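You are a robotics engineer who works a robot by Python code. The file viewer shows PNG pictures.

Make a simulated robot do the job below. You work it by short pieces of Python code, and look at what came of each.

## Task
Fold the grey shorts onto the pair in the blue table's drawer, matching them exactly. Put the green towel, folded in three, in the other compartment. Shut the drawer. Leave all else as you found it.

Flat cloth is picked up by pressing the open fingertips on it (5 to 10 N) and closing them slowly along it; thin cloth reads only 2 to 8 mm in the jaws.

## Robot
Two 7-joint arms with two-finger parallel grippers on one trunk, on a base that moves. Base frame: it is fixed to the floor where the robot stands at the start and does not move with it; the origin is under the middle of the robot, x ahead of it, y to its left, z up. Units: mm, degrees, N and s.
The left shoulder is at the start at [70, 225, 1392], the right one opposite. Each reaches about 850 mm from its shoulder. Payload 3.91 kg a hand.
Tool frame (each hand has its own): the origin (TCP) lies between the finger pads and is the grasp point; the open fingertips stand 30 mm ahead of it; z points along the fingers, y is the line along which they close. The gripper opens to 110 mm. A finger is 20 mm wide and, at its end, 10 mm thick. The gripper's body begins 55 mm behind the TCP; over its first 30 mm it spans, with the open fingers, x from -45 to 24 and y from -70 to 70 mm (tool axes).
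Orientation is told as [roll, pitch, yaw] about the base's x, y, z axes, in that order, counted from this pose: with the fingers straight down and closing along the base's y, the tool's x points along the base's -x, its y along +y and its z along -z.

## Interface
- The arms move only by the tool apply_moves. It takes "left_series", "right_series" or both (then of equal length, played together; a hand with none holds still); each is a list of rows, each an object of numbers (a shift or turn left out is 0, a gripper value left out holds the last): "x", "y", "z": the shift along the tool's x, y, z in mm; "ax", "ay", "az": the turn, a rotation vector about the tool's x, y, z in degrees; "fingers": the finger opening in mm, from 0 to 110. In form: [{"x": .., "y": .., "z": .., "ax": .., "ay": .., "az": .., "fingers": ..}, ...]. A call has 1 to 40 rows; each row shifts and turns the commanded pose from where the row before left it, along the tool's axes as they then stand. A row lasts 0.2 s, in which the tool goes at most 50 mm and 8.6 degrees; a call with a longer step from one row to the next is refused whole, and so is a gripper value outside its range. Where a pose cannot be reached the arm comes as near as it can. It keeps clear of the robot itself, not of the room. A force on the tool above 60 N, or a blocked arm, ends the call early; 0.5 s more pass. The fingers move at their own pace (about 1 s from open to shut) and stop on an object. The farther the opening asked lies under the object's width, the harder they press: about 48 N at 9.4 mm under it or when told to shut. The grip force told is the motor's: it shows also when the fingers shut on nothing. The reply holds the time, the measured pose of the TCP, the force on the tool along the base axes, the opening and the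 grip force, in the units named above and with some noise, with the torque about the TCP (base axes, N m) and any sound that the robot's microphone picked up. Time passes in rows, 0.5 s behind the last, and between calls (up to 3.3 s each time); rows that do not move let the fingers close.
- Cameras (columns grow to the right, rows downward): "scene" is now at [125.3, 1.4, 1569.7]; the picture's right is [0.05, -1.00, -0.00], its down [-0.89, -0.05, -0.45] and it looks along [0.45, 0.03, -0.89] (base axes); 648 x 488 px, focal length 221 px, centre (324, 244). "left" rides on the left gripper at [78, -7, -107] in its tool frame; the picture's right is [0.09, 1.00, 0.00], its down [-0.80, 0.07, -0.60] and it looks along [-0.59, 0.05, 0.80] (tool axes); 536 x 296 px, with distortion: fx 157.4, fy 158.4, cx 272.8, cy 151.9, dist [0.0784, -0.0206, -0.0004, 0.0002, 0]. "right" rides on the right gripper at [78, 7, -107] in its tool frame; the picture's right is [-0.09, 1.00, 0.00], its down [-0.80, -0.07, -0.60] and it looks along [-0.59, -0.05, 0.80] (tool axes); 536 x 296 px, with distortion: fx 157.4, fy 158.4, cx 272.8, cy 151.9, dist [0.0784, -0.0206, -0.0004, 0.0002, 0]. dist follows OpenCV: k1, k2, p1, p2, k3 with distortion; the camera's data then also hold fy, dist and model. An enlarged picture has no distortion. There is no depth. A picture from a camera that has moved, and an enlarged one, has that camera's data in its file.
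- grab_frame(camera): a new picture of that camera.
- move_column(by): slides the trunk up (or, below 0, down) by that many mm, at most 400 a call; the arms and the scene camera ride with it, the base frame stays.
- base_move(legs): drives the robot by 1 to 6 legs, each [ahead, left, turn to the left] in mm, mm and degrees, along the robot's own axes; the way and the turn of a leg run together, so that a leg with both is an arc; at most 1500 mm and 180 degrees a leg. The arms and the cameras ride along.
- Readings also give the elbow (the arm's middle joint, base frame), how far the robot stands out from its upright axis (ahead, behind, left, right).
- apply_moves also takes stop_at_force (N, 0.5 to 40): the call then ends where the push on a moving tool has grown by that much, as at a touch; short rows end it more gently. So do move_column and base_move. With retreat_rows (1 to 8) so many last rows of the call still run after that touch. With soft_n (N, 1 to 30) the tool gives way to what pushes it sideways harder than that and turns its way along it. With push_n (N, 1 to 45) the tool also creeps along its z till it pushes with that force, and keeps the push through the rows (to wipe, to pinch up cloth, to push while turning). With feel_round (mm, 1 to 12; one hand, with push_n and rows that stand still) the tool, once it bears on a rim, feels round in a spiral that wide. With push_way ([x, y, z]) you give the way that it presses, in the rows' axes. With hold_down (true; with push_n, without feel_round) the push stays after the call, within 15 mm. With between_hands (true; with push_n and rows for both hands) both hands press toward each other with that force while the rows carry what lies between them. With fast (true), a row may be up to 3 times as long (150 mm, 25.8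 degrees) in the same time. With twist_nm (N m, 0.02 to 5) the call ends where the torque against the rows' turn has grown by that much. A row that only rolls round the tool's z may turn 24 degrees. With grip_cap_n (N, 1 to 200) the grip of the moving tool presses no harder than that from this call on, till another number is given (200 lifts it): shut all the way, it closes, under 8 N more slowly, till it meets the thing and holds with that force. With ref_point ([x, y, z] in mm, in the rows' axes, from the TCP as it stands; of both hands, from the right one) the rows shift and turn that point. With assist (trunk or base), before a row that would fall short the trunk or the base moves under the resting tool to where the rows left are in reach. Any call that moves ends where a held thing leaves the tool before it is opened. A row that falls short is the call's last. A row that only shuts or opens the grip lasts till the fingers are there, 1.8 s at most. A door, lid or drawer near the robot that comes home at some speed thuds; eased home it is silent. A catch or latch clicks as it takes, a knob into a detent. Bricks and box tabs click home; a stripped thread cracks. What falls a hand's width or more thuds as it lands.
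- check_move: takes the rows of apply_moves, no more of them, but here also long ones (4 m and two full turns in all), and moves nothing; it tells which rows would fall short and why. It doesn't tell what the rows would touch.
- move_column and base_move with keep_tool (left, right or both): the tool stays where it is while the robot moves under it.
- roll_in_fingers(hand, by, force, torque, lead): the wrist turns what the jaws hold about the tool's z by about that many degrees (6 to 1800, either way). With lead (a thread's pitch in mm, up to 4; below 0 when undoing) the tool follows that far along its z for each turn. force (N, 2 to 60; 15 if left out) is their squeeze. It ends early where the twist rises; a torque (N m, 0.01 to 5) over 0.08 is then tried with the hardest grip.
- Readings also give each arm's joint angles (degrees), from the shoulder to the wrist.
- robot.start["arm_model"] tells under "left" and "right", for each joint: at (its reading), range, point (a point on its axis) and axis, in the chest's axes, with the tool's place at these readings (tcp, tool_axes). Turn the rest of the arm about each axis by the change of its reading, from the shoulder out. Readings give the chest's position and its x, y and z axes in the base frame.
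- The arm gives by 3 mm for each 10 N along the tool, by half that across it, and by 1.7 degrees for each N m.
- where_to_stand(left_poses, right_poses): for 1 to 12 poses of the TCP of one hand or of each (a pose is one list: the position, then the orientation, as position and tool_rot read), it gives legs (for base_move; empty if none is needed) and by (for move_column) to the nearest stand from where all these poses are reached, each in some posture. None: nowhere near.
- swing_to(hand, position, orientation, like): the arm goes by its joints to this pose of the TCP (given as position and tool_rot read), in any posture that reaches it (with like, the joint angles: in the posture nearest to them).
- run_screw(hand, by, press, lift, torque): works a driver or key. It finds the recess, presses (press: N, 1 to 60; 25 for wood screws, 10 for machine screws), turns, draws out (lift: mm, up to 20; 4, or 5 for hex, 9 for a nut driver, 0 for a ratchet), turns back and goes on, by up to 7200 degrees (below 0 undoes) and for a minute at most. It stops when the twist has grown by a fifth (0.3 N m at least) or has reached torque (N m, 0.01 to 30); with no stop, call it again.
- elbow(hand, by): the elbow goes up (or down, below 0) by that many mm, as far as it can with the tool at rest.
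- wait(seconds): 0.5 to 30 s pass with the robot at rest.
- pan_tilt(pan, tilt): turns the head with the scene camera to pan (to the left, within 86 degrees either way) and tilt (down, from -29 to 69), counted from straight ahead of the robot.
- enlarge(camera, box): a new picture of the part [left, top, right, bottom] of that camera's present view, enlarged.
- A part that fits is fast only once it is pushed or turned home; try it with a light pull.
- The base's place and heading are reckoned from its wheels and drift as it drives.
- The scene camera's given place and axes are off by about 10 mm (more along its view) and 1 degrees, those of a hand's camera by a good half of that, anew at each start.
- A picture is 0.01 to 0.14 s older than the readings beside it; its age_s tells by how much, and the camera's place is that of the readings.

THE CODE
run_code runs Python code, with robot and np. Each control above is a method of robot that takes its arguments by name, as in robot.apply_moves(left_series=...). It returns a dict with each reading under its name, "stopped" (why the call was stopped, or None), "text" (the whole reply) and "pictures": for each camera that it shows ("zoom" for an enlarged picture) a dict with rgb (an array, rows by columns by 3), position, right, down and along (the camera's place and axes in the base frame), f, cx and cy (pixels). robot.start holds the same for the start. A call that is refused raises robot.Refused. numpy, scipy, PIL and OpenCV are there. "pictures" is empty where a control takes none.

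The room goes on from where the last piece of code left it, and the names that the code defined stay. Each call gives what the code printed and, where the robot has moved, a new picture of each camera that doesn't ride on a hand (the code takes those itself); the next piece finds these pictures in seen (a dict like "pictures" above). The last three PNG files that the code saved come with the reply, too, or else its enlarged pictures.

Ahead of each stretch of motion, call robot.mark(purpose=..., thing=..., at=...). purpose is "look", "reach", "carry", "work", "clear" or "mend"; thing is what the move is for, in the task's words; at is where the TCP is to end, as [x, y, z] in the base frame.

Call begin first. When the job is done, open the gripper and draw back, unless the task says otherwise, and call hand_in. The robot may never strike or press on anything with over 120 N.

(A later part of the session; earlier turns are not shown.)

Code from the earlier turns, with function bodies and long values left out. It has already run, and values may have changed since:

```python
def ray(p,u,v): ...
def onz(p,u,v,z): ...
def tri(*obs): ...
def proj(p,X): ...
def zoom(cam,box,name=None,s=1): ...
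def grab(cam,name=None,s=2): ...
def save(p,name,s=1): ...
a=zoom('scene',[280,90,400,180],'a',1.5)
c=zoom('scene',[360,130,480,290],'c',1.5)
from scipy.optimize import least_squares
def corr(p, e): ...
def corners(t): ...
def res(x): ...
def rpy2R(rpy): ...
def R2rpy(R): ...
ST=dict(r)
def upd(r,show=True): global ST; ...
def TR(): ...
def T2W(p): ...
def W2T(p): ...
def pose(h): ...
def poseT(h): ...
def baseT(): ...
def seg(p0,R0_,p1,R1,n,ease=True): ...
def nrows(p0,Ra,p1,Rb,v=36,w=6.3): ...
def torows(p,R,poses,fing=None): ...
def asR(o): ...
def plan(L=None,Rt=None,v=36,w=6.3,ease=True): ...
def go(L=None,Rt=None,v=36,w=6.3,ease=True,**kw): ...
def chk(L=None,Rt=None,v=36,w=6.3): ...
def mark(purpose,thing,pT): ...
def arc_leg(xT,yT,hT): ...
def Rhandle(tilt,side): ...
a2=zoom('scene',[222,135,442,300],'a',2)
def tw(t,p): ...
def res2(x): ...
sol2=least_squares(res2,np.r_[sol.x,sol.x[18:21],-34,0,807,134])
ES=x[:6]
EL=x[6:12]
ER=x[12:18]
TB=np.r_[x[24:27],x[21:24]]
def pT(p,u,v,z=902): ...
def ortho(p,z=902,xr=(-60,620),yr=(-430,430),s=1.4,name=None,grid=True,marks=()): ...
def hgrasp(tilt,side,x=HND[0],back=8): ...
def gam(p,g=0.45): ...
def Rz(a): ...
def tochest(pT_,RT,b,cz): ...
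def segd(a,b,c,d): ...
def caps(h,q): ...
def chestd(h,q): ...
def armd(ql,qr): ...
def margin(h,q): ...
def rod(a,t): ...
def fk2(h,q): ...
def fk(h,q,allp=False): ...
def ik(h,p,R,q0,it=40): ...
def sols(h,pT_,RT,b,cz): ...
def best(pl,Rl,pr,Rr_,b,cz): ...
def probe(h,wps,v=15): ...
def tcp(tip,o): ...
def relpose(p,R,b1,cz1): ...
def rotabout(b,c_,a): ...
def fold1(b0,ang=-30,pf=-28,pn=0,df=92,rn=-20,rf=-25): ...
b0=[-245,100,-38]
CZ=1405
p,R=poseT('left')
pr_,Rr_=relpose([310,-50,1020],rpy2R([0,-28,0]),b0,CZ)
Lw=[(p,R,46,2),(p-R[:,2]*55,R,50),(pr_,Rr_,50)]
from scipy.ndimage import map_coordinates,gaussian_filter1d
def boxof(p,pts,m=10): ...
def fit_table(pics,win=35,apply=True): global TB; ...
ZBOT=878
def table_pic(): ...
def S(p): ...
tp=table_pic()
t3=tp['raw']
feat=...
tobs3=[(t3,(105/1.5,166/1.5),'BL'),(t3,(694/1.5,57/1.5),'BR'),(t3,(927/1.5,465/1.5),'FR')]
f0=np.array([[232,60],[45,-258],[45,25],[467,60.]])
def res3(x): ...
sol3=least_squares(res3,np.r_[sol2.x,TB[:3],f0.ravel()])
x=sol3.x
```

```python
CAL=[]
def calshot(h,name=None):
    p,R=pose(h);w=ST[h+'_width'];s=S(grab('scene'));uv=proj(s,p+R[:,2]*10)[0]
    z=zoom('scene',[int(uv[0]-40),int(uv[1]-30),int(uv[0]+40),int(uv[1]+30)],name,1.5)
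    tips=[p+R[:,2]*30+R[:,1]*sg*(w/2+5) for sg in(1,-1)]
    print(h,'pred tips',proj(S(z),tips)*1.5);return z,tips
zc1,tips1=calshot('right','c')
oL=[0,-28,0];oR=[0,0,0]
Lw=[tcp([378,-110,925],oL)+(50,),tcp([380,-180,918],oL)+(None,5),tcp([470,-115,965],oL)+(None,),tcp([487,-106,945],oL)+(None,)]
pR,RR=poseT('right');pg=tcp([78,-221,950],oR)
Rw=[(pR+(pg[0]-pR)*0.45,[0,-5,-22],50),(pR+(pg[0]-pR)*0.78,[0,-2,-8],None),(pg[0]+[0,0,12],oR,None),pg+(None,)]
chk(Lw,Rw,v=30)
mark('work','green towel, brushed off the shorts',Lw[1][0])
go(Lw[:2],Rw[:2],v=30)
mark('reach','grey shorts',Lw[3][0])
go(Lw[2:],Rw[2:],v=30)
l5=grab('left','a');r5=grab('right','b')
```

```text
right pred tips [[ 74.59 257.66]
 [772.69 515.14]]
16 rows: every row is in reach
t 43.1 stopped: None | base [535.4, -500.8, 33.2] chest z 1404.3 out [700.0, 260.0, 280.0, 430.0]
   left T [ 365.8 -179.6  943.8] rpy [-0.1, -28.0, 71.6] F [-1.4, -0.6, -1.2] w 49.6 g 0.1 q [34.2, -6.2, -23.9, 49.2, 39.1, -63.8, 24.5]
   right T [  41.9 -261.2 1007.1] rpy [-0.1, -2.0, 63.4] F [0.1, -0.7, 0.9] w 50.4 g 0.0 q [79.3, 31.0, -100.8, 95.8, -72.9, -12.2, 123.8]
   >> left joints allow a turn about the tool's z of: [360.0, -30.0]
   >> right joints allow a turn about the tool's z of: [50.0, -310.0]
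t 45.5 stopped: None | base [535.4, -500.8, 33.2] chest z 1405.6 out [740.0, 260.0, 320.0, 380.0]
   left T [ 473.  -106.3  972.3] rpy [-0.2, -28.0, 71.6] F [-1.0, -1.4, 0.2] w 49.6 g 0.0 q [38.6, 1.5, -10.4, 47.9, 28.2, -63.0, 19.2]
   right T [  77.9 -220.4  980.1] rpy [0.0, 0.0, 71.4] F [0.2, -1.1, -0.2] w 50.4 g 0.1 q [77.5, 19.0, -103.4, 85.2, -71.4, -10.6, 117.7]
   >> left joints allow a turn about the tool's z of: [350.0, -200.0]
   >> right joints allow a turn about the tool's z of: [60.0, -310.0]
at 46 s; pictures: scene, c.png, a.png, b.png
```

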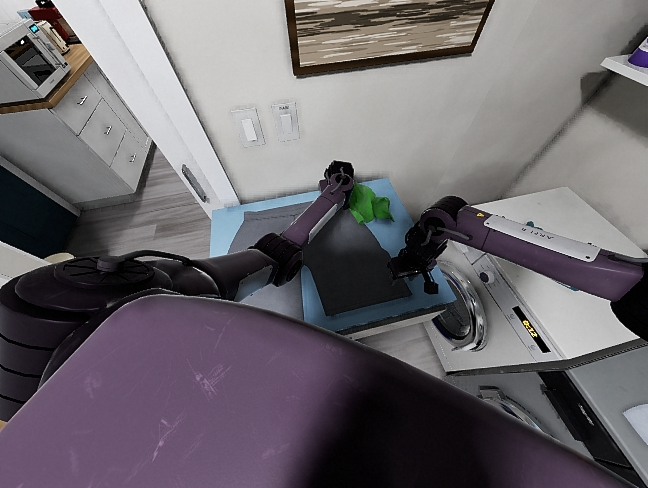

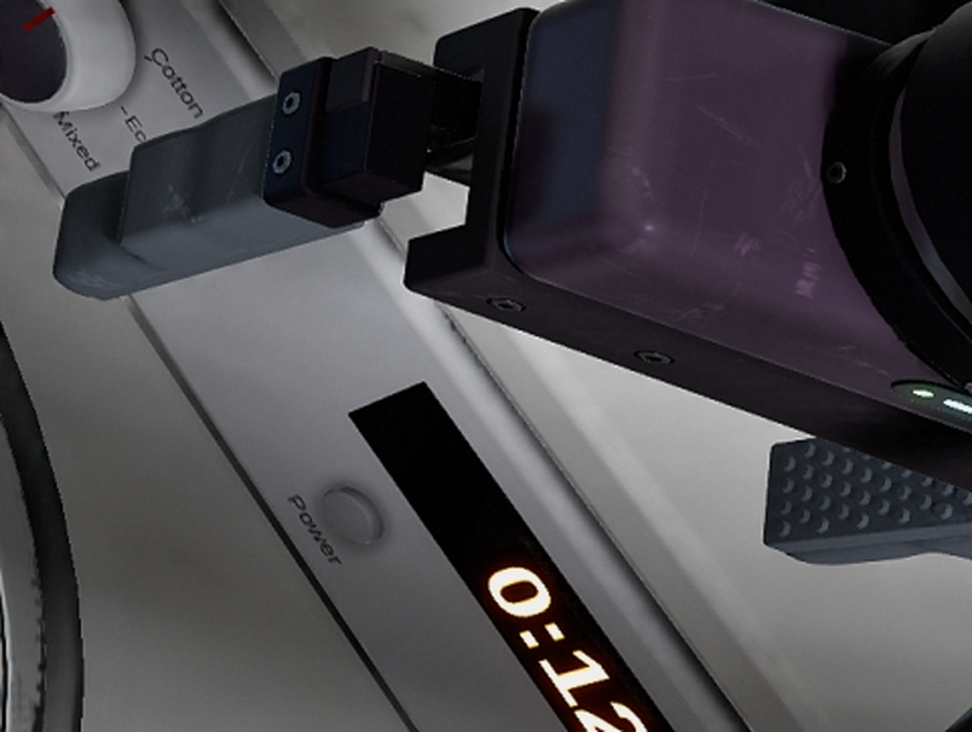

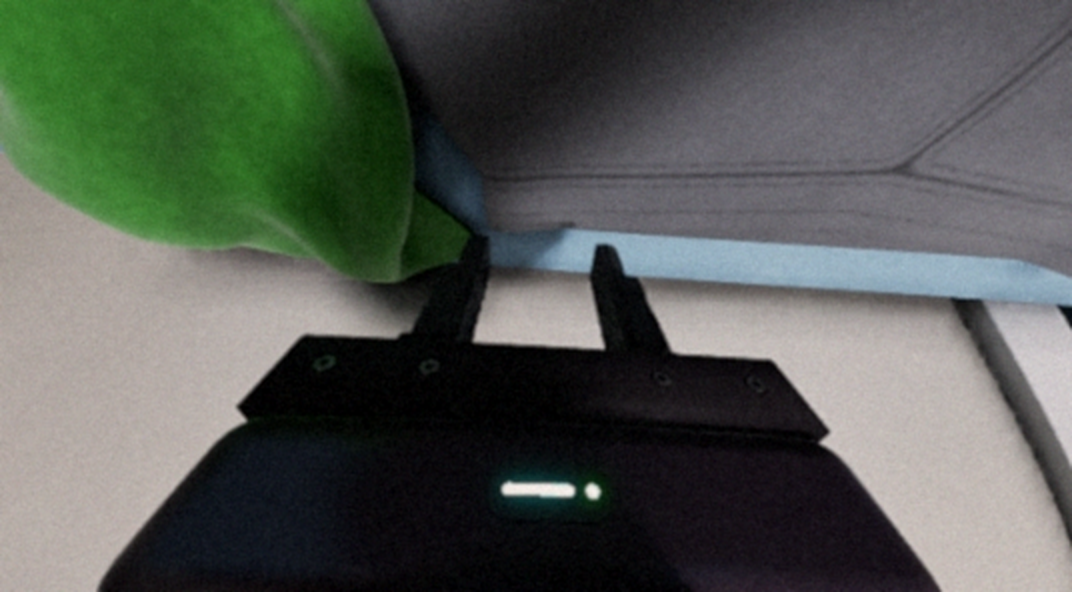

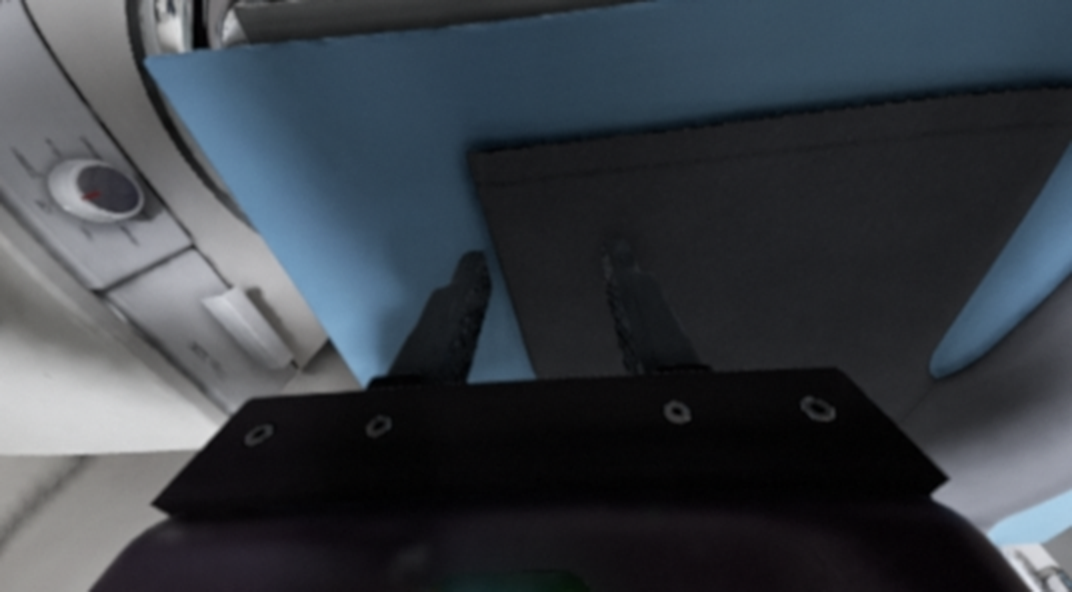

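```python
def HL(p):
    q=corr(p,EL);q['raw']=p;return q
def HR(p):
    q=corr(p,ER);q['raw']=p;return q
for h,p_,H in(('left',l5,HL),('right',r5,HR)):
    p,R=pose(h);w=ST[h+'_width']
    print(h,[ (proj(H(p_),p+R[:,2]*30+R[:,0]*8+R[:,1]*sg*(w/2+4))[0]*2).round() for sg in(-1,1)])
A=ortho(gam(HL(l5),0.7),z=904,xr=(380,600),yr=(-280,100),s=2.5,name='a',marks=[(487,-141),(487,-131),(487,-81)])
A=ortho(gam(HR(r5),0.6),z=904,xr=(-20,250),yr=(-400,80),s=2.2,name='b',marks=[(78,-256),(78,-246),(78,-196)])
s=S(grab('scene'));tz=S(zoom('scene',boxof(s,[[280,-100,900],[280,-400,900],[600,-100,950],[600,-400,950]],5),'c',1.5))
```

```text
left [array([481., 233.]), array([598., 242.])]
right [array([489., 241.]), array([618., 230.])]
at 46 s; pictures: a.png, b.png, c.png
```

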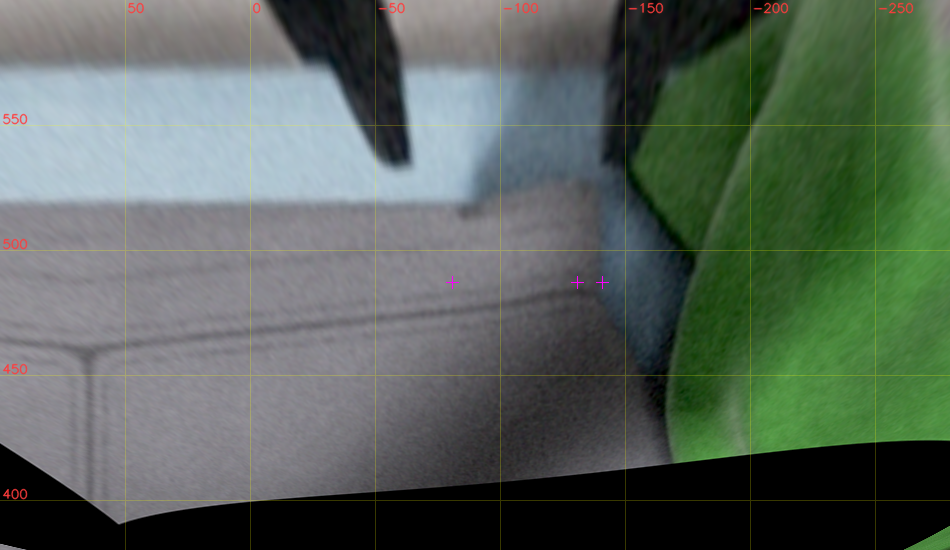

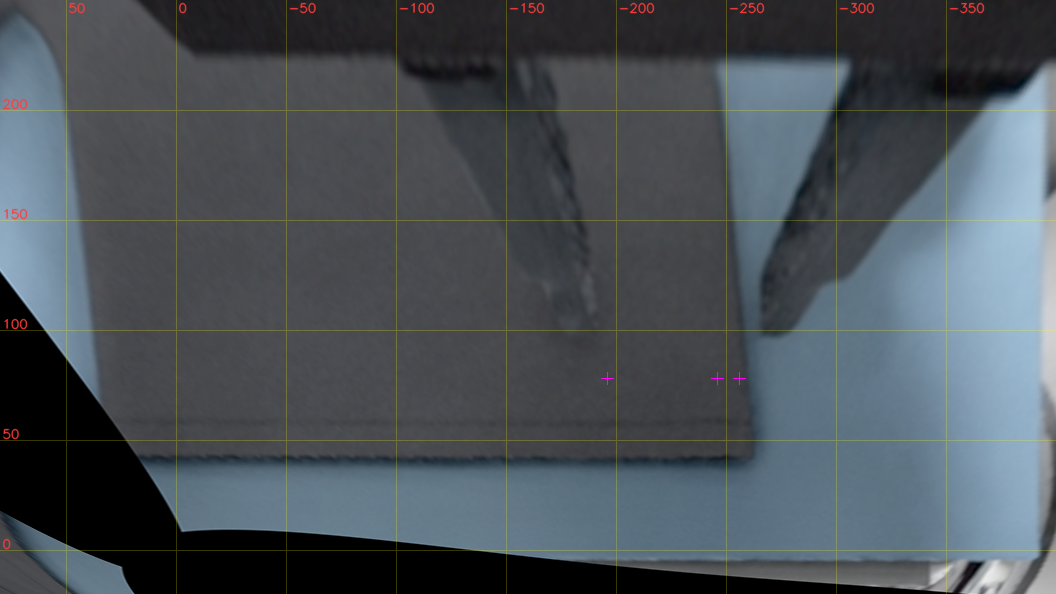

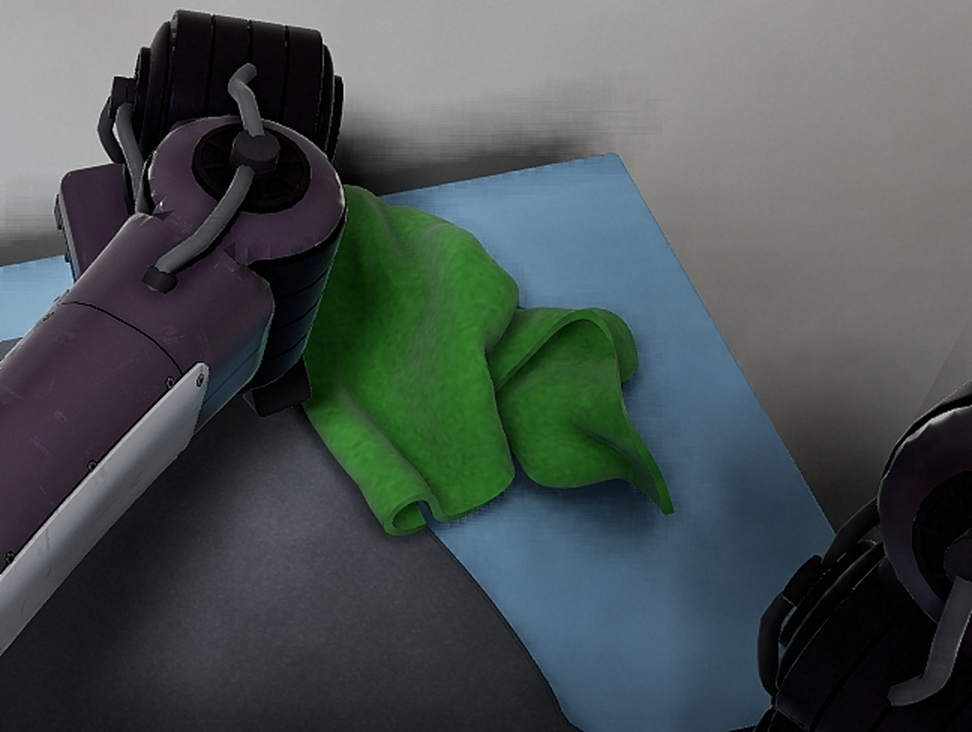

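```python
go([tcp([486,-103,916],oL)+(None,)],[tcp([76,-222,911],oR)+(None,)],v=14)
upd(robot.apply_moves(left_series=[{}]*4,right_series=[{}]*4,push_n=8))
def tipT(h):
    p,R=poseT(h);return p+R[:,2]*30
print(tipT('left'),tipT('right'))
l6=grab('left','a');r6=grab('right','b')
```

```text
t 46.5 stopped: None | base [535.4, -500.8, 33.2] chest z 1405.7 out [740.0, 260.0, 320.0, 370.0]
   left T [ 472.  -103.4  942.2] rpy [0.3, -27.9, 71.1] F [-1.0, -0.2, -1.0] w 49.6 g 0.2 q [39.2, 0.8, -9.2, 42.0, 25.9, -58.0, 20.9]
   right T [  75.6 -221.4  940.3] rpy [0.0, 0.0, 71.5] F [0.7, -1.3, -0.4] w 50.4 g 0.1 q [73.5, 17.7, -105.4, 80.4, -67.1, -12.4, 114.2]
   >> left joints allow a turn about the tool's z of: [350.0, -280.0]
   >> right joints allow a turn about the tool's z of: [70.0, -310.0]
t 47.6 stopped: None | base [535.4, -500.8, 33.2] chest z 1405.9 out [740.0, 260.0, 330.0, 370.0]
   left T [ 476.6 -103.7  934.2] rpy [0.2, -28.0, 71.1] F [-2.8, -1.8, 2.3] w 49.6 g 0.1 q [41.4, 0.6, -8.4, 36.8, 24.1, -55.0, 22.3]
   right T [  76.  -222.   932.4] rpy [0.0, -0.2, 71.5] F [3.1, -3.4, 4.8] w 50.4 g 0.0 q [72.6, 17.1, -105.7, 78.7, -66.0, -12.5, 113.1]
   >> left joints allow a turn about the tool's z of: [340.0, -290.0]
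   >> right joints allow a turn about the tool's z of: [70.0, -310.0]
[ 490.7  -103.66  907.71] [  76.14 -222.    902.4 ]
at 48 s; pictures: scene, a.png, b.png
```

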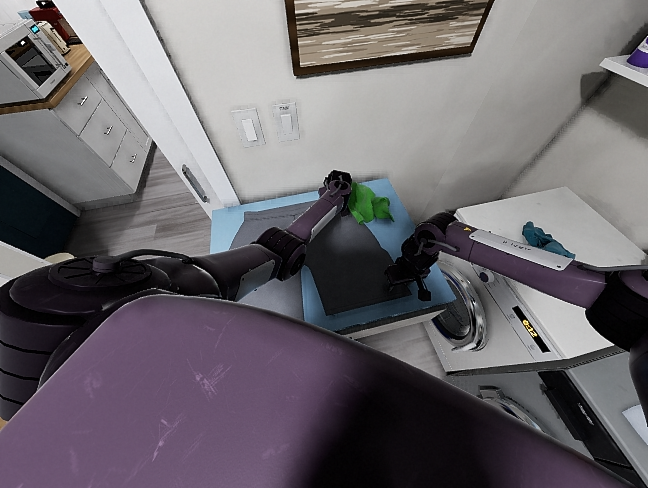

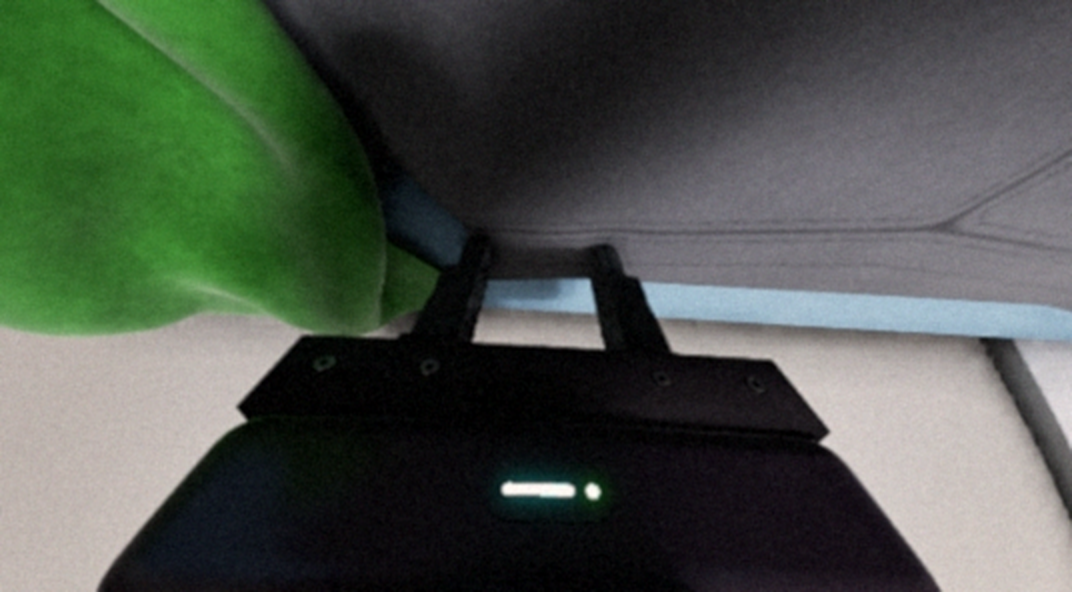

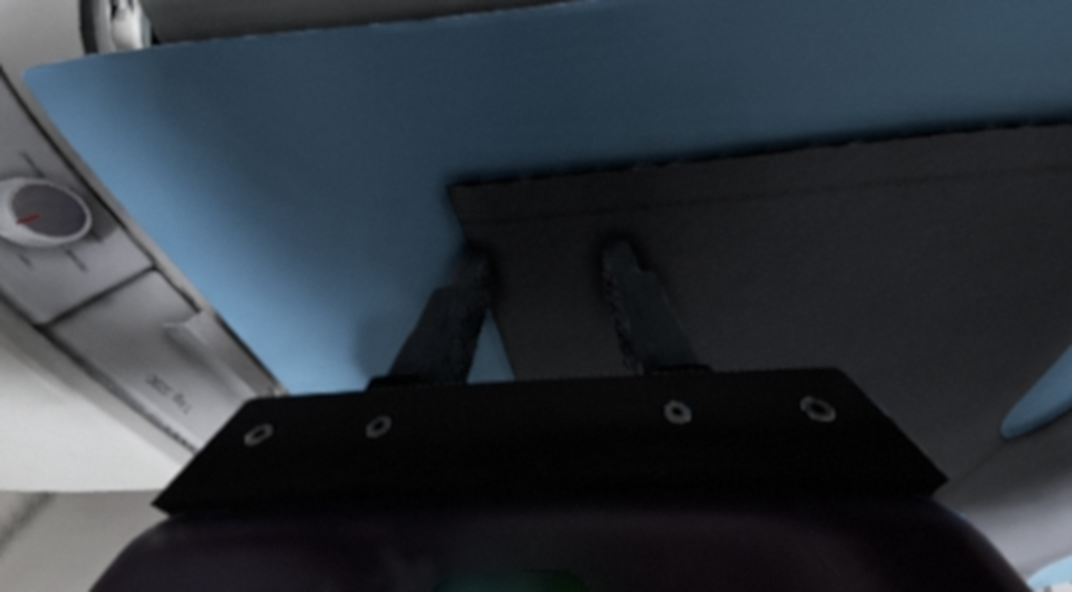

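```python
def pinch_rows(w0,dy=0.,pre=2,step=6):
    ws=list(np.arange(w0-step,13,-step))+[0]
    return [{} for _ in range(pre)]+[dict(fingers=float(w),y=dy) for w in ws]+[{} for _ in range(3)]
rows=pinch_rows(50,2.0)
upd(robot.apply_moves(left_series=rows,right_series=rows,push_n=8))
print(tipT('left'),tipT('right'))
l7=grab('left');r7=grab('right');save(gam(l7,0.6),'a',2);save(gam(r7,0.5),'b',2)
```

```text
t 50.1 stopped: None | base [535.4, -500.8, 33.2] chest z 1405.7 out [720.0, 260.0, 340.0, 360.0]
   left T [478.3 -92.5 934.1] rpy [-0.1, -28.3, 71.0] F [1.1, -3.9, 6.8] w 8.6 g 21.0 q [39.0, 1.6, -7.4, 40.6, 23.8, -55.6, 21.1]
   right T [  76.9 -209.6  932.3] rpy [-0.2, -0.5, 71.4] F [2.4, 0.0, 10.2] w 6.5 g 8.1 q [72.1, 16.0, -105.3, 79.4, -66.4, -13.8, 114.8]
   >> left joints allow a turn about the tool's z of: [350.0, -290.0]
   >> right joints allow a turn about the tool's z of: [70.0, -310.0]
[492.54 -92.61 907.69] [  77.18 -209.68  902.3 ]
at 50 s; pictures: scene, a.png, b.png
```

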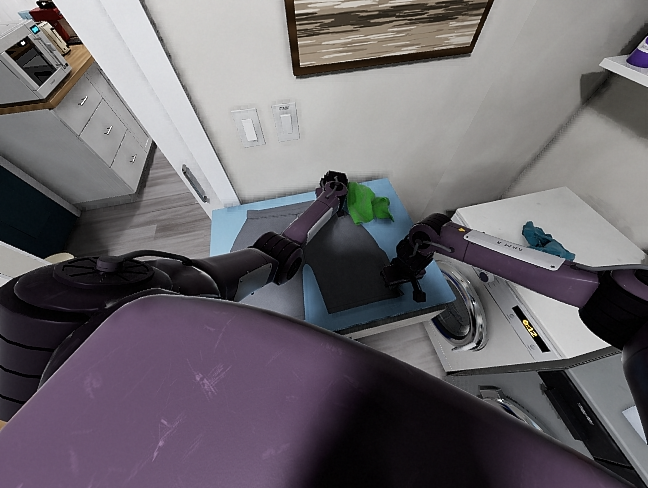

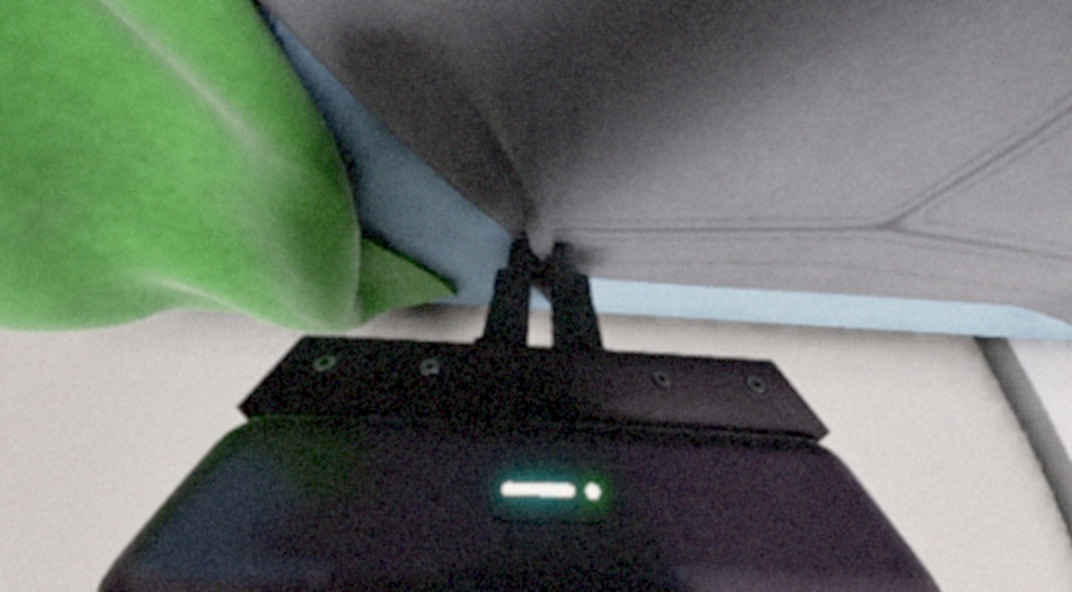

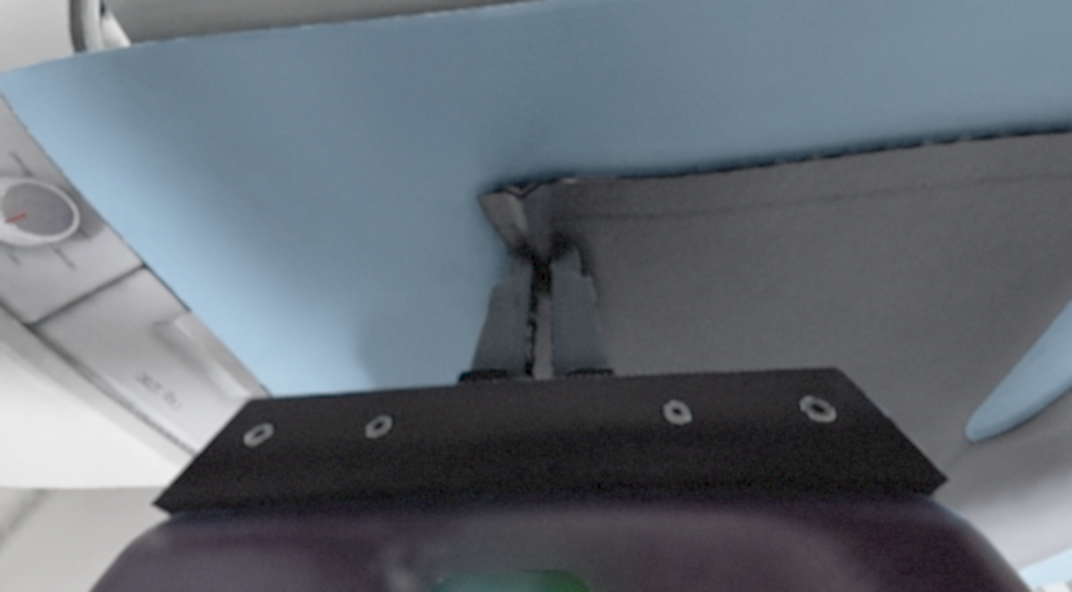

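```python
tp=table_pic();_=ortho(gam(tp,0.55),name='a',z=904)
_=ortho(gam(HL(l7),0.7),z=904,xr=(400,600),yr=(-220,280),s=2,name='b')
```

```text
at 50 s; pictures: a.png, b.png
```

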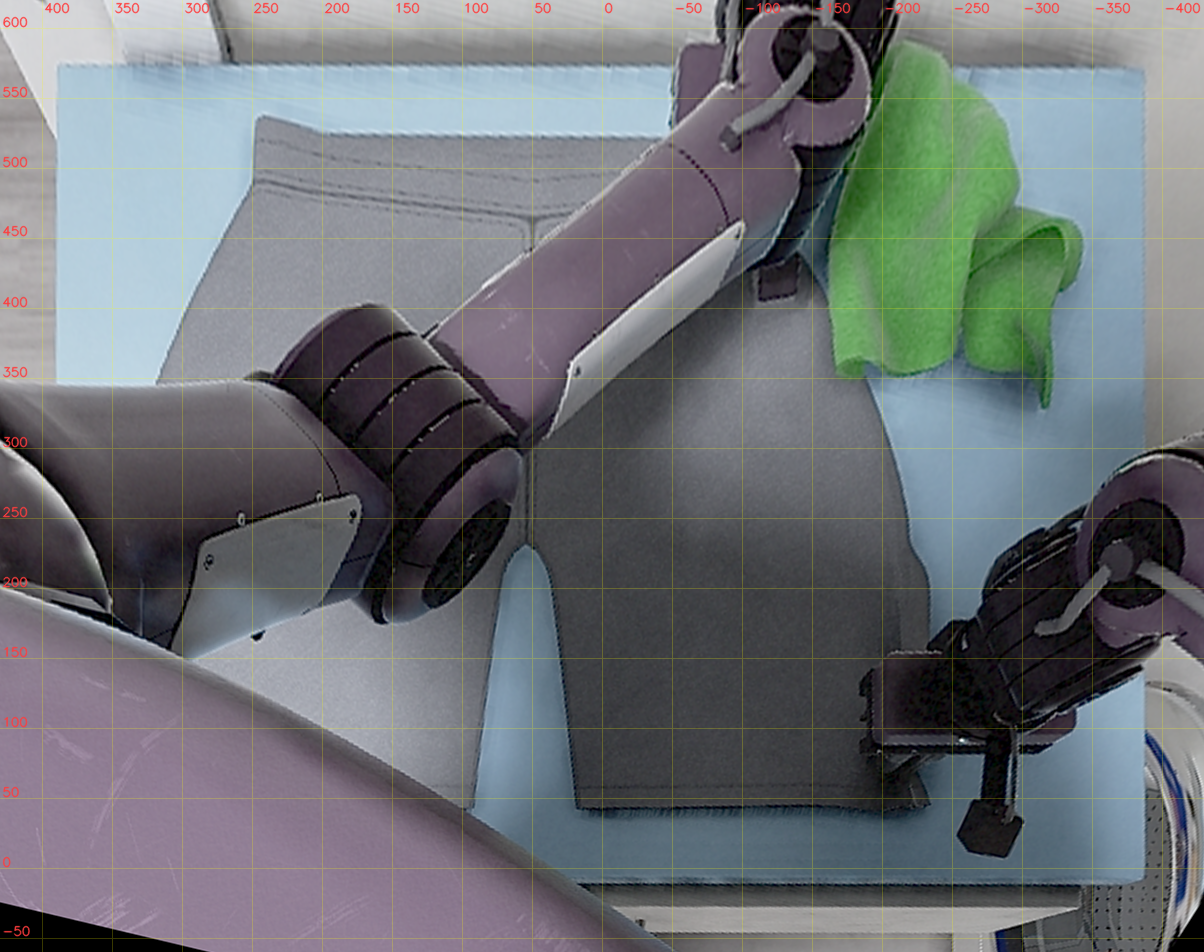

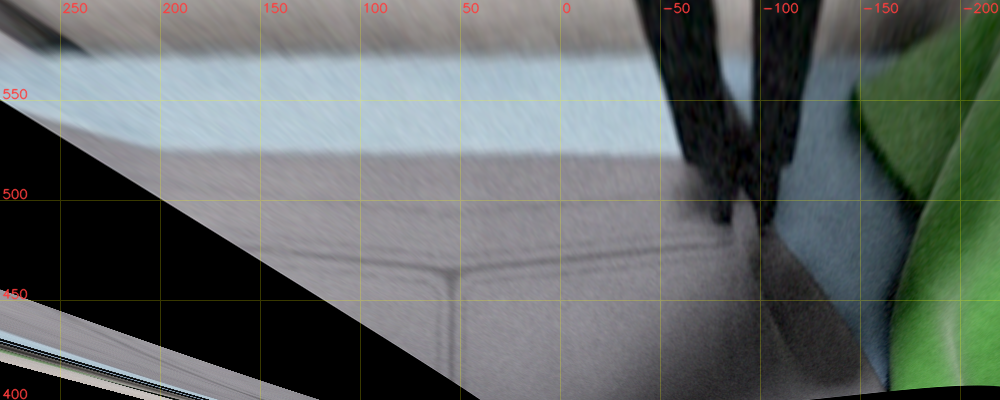

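```python
b0=baseT();cen=np.array([833.,53]);b1=rotabout(b0,cen,-30);print(b0,b1)
Lw=[tcp([492,-78,950],[0,-28,0])+(None,),tcp([492,-39,998],[-5,-28,0])+(None,)]
Rw=[tcp([77,-195,975],[-4,-6,0])+(None,),tcp([78,-146,1055],[-10,-15,0])+(None,)]
cz=ST['chest position'][2]
L2=Lw+[relpose(*tcp([493,191,922],[-25,-23,0]),b1,cz)+(None,)];R2=Rw+[relpose(*tcp([83,319,922],[-20,0,0]),b1,cz)+(None,)]
chk(L2,R2,v=25)
mark('work','grey shorts, first fold',tcp([493,191,922],[-25,-23,0])[0])
go(Lw,Rw,v=22,ease=False)
tp=table_pic();save(gam(tp,0.6),'a',2)
```

```text
[-253.81  104.83  -38.22] [-82.29 641.29 -68.22]
13 rows: every row is in reach
t 53.1 stopped: None | base [535.4, -500.8, 33.2] chest z 1404.5 out [690.0, 260.0, 390.0, 330.0]
   left T [ 478.6  -32.2 1019.1] rpy [-4.7, -27.6, 71.4] F [-1.6, -1.5, -0.4] w 8.4 g 21.0 q [27.2, 6.0, 0.0, 72.2, 23.5, -72.6, 11.4]
   right T [  69.7 -139.5 1079.6] rpy [-9.8, -14.3, 71.6] F [1.4, 0.3, -1.3] w 6.3 g 7.7 q [96.5, 11.2, -109.5, 111.8, -72.6, -18.1, 152.6]
   >> left joints allow a turn about the tool's z of: [340.0, -120.0]
   >> right joints allow a turn about the tool's z of: [20.0, -270.0]
at 53 s; pictures: scene, a.png
```

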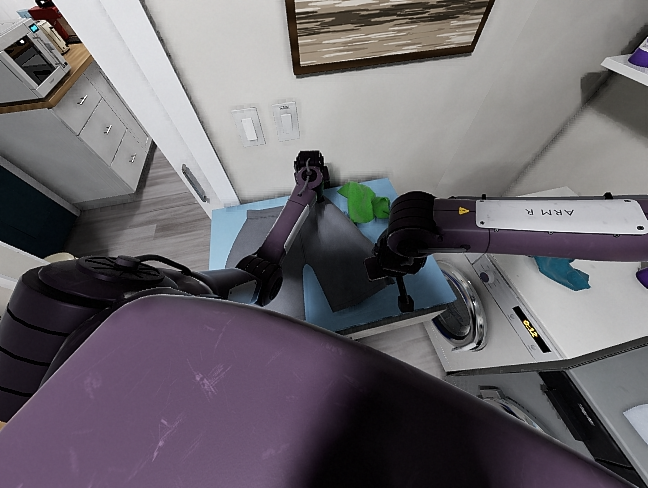

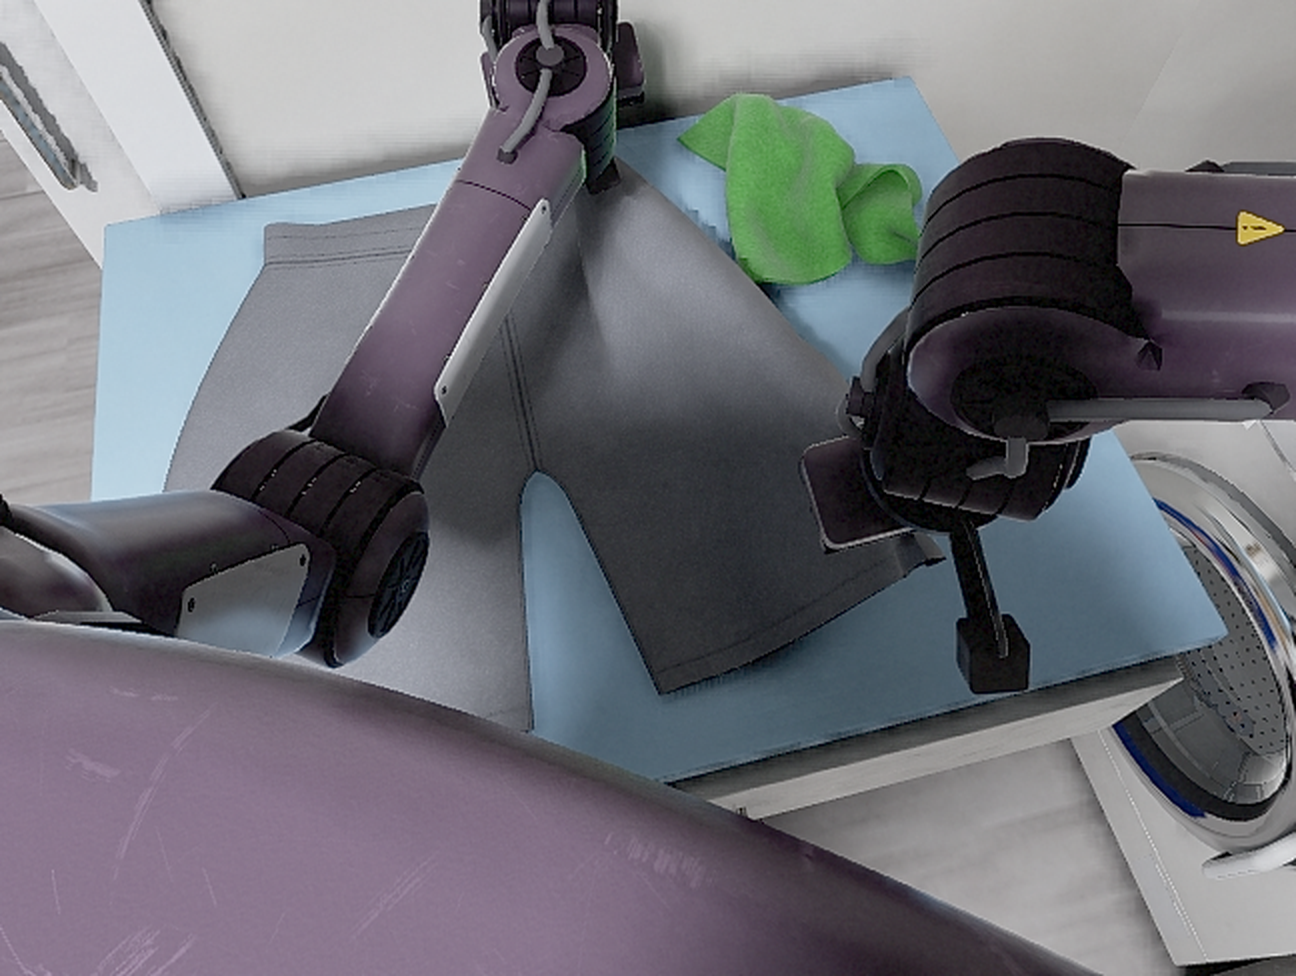

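```python
leg=arc_leg(*b1);print(leg)
upd(robot.base_move(legs=[leg]))
tp=table_pic();fit_table([tp]);save(gam(tp,0.6),'a',2);_=ortho(gam(tp,0.6),name='b',z=904)
print(tipT('left'),tipT('right'))
l8=grab('left');r8=grab('right');save(np.vstack([gam(l8,0.6)['rgb'],gam(r8,0.6)['rgb']]),'c',2)
```

```text
[-330.73021798574524, 463.867629609177, -29.999999999999996]
t 57.3 stopped: None | base [83.5, -172.6, 2.0] chest z 1404.5 out [690.0, 260.0, 390.0, 330.0]
   left T [ 471.2  142.5 1019. ] rpy [-4.7, -27.7, 40.4] F [-1.4, -0.5, -1.1] w 8.4 g 20.2 q [27.2, 6.0, 0.0, 72.2, 23.5, -72.6, 11.4]
   right T [  65.3  261.7 1079.9] rpy [-9.8, -14.3, 40.6] F [3.6, -0.1, -0.3] w 6.1 g 6.6 q [96.5, 11.2, -109.5, 111.8, -72.7, -18.1, 152.7]
fit [  4.81 -17.06  -0.97] {'F': (39, 1.3), 'B': (45, 2.2), 'L': (43, 2.7), 'R': (54, 0.7)}
fit [-2.22 -1.54 -0.23] {'F': (38, 0.7), 'B': (43, 4.7), 'L': (43, 2.5), 'R': (51, 0.8)}
base [-83.34 644.55 -68.23]
[495.57 151.98 992.53] [  80.33  263.69 1051.25]
at 57 s; pictures: scene, a.png, b.png, c.png
```

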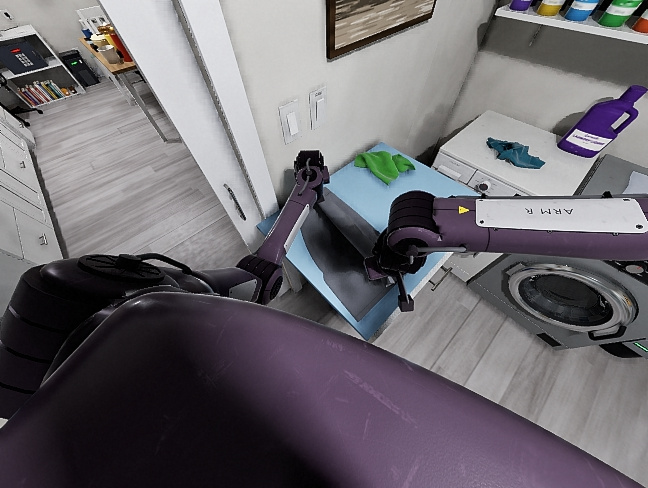

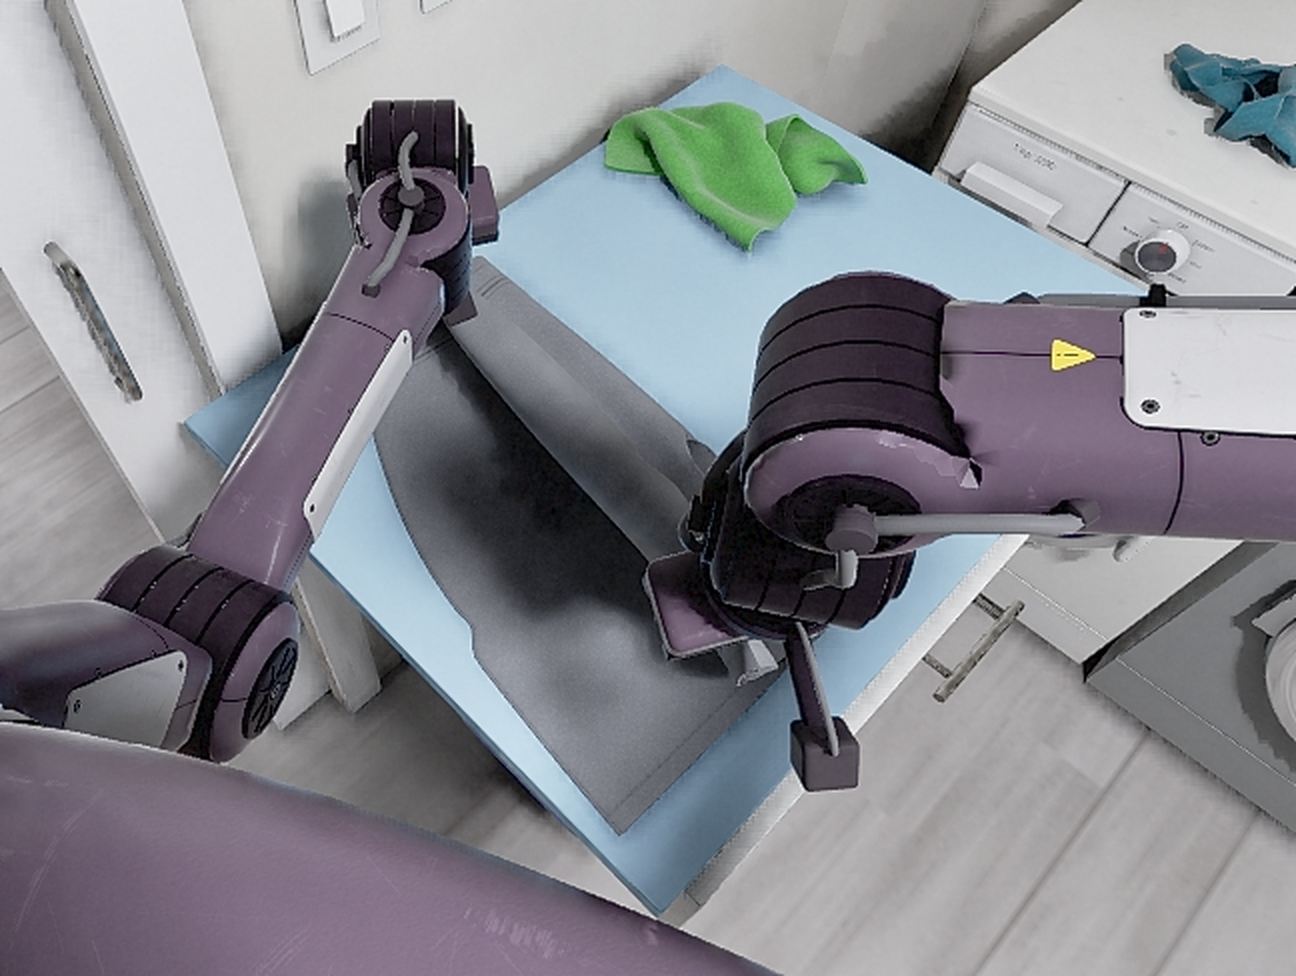

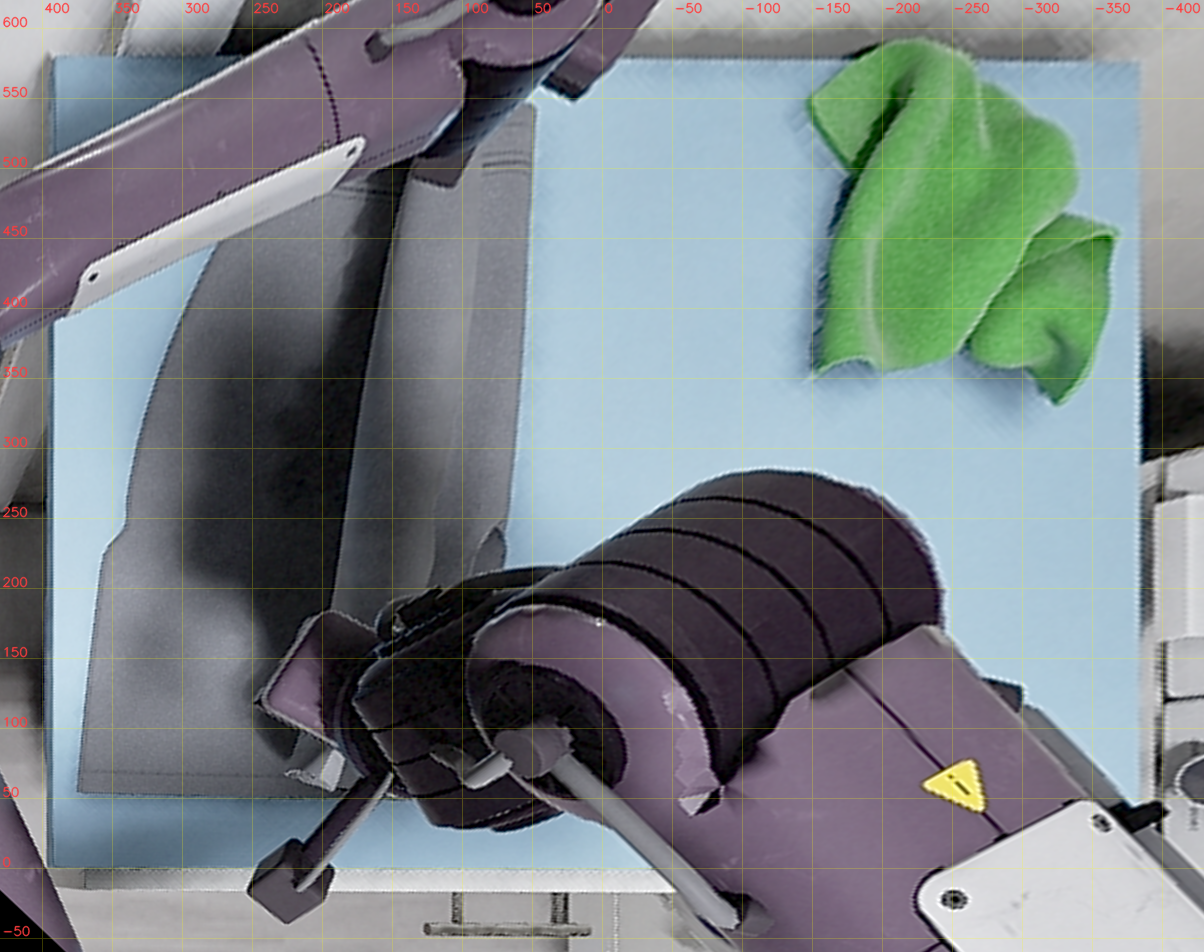

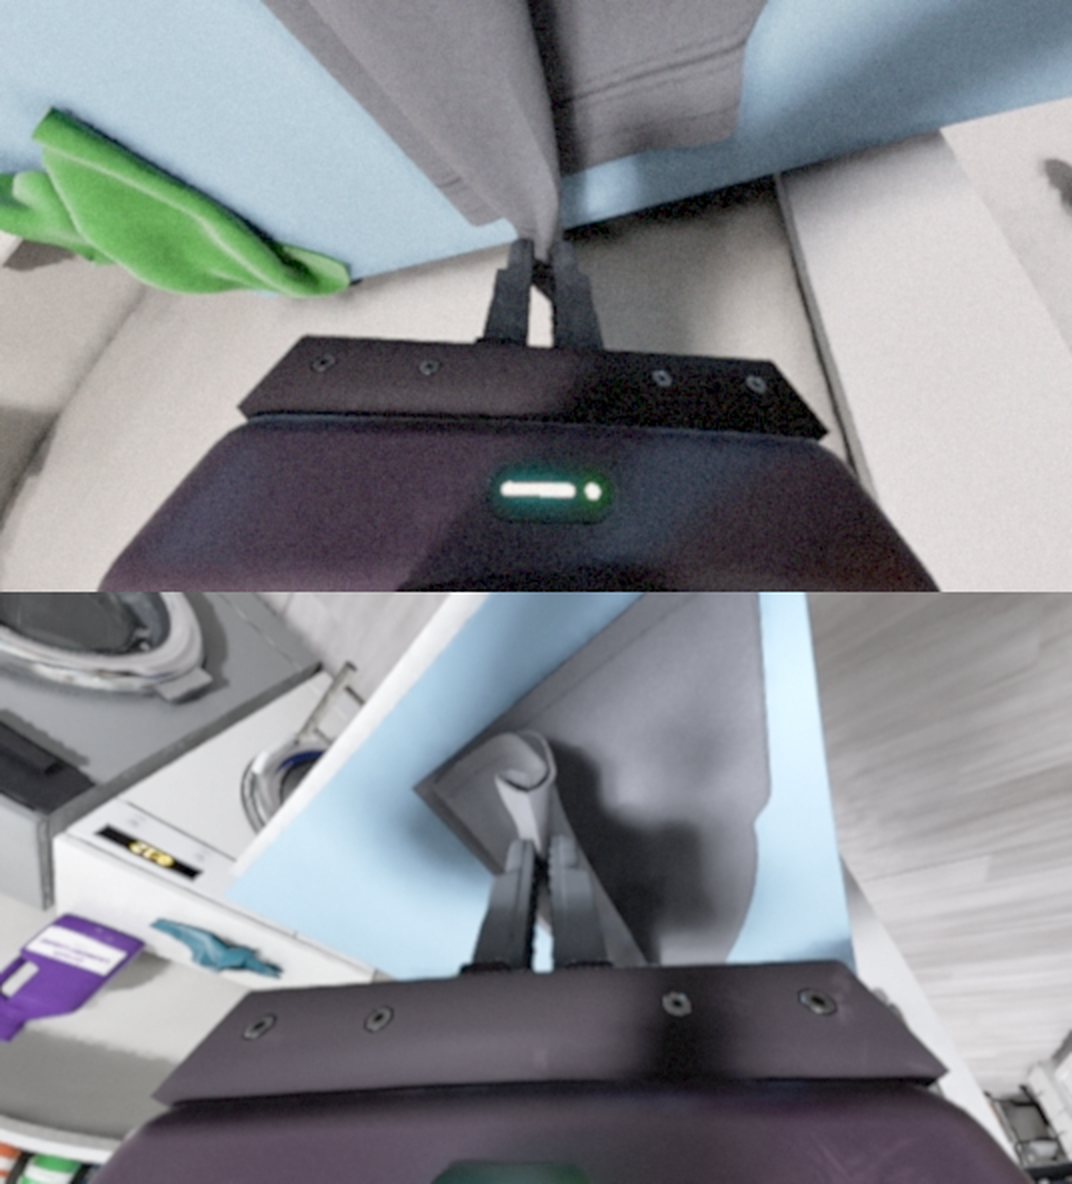

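```python
_=ortho(gam(HL(l8),0.7),z=904,xr=(380,600),yr=(0,400),s=2.5,name='a')
_=ortho(gam(HR(r8),0.7),z=904,xr=(-20,260),yr=(0,420),s=2.4,name='b')
```

```text
at 57 s; pictures: a.png, b.png
```

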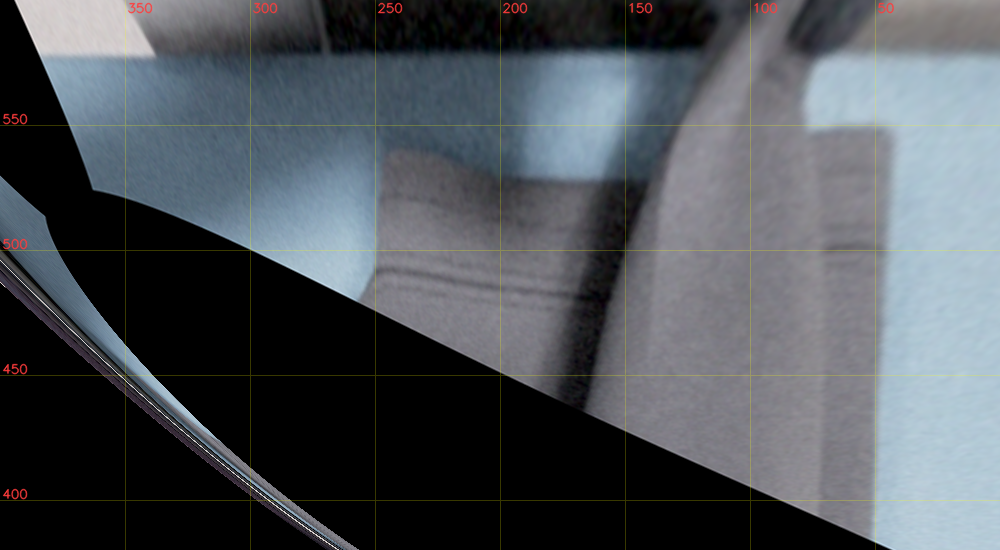

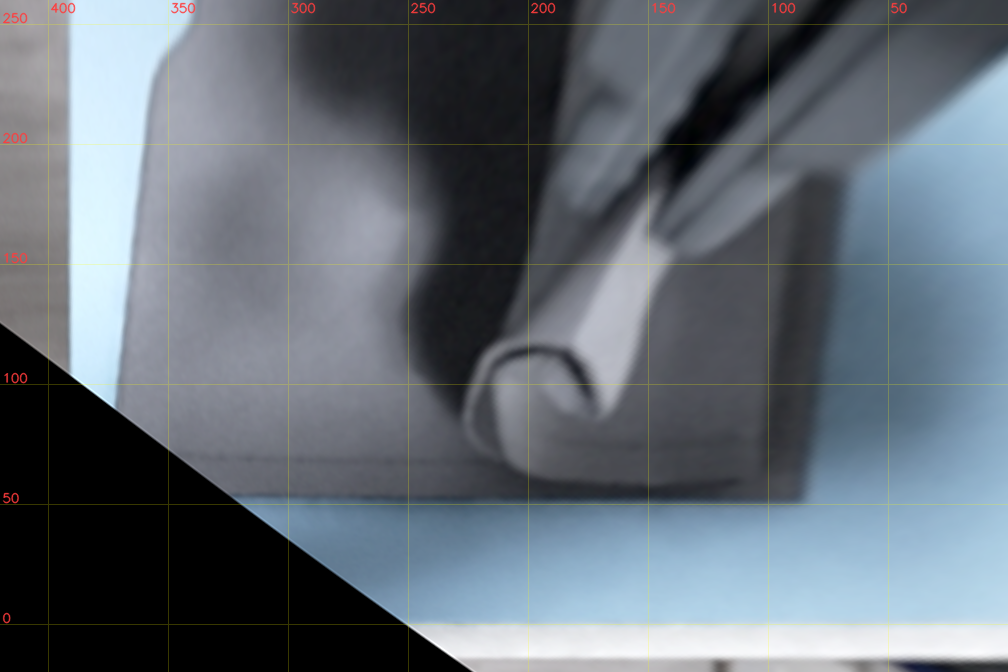

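```python
oLe=[-28,-20,0];oRe=[-24,0,0]
Lw=[tcp([497,172,962],[-16,-24,-14])+(None,),tcp([497,184,926],oLe)+(None,)]
Rw=[tcp([83,292,990],[-17,-7,-14])+(None,),tcp([85,313,926],oRe)+(None,)]
chk(Lw,Rw,v=20)
go(Lw,Rw,v=20,ease=False)
tp=table_pic();save(gam(tp,0.6),'a',2);_=ortho(gam(tp,0.6),name='b',z=906)
print(tipT('left'),tipT('right'))
l8=grab('left');r8=grab('right');save(np.vstack([gam(l8,0.6)['rgb'],gam(r8,0.6)['rgb']]),'c',2)
```

```text
8 rows: every row is in reach
t 59.3 stopped: None | base [83.5, -172.6, 2.0] chest z 1404.5 out [660.0, 260.0, 400.0, 290.0]
   left T [487.2 197.6 951.6] rpy [-27.8, -19.9, 70.1] F [-1.7, 0.8, 0.0] w 8.2 g 19.6 q [21.1, -9.5, 27.5, 75.4, 14.2, -56.4, 20.0]
   right T [ 85.2 325.3 953.8] rpy [-24.0, 0.2, 70.3] F [1.7, 0.1, -0.2] w 6.1 g 5.4 q [83.9, -13.6, -126.2, 93.8, -72.2, -26.4, 133.7]
   >> left joints allow a turn about the tool's z of: [360.0, 0.0]
   >> right joints allow a turn about the tool's z of: [40.0, -50.0]
[496.21 183.6  926.65] [ 85.11 313.14 926.39]
at 59 s; pictures: scene, a.png, b.png, c.png
```

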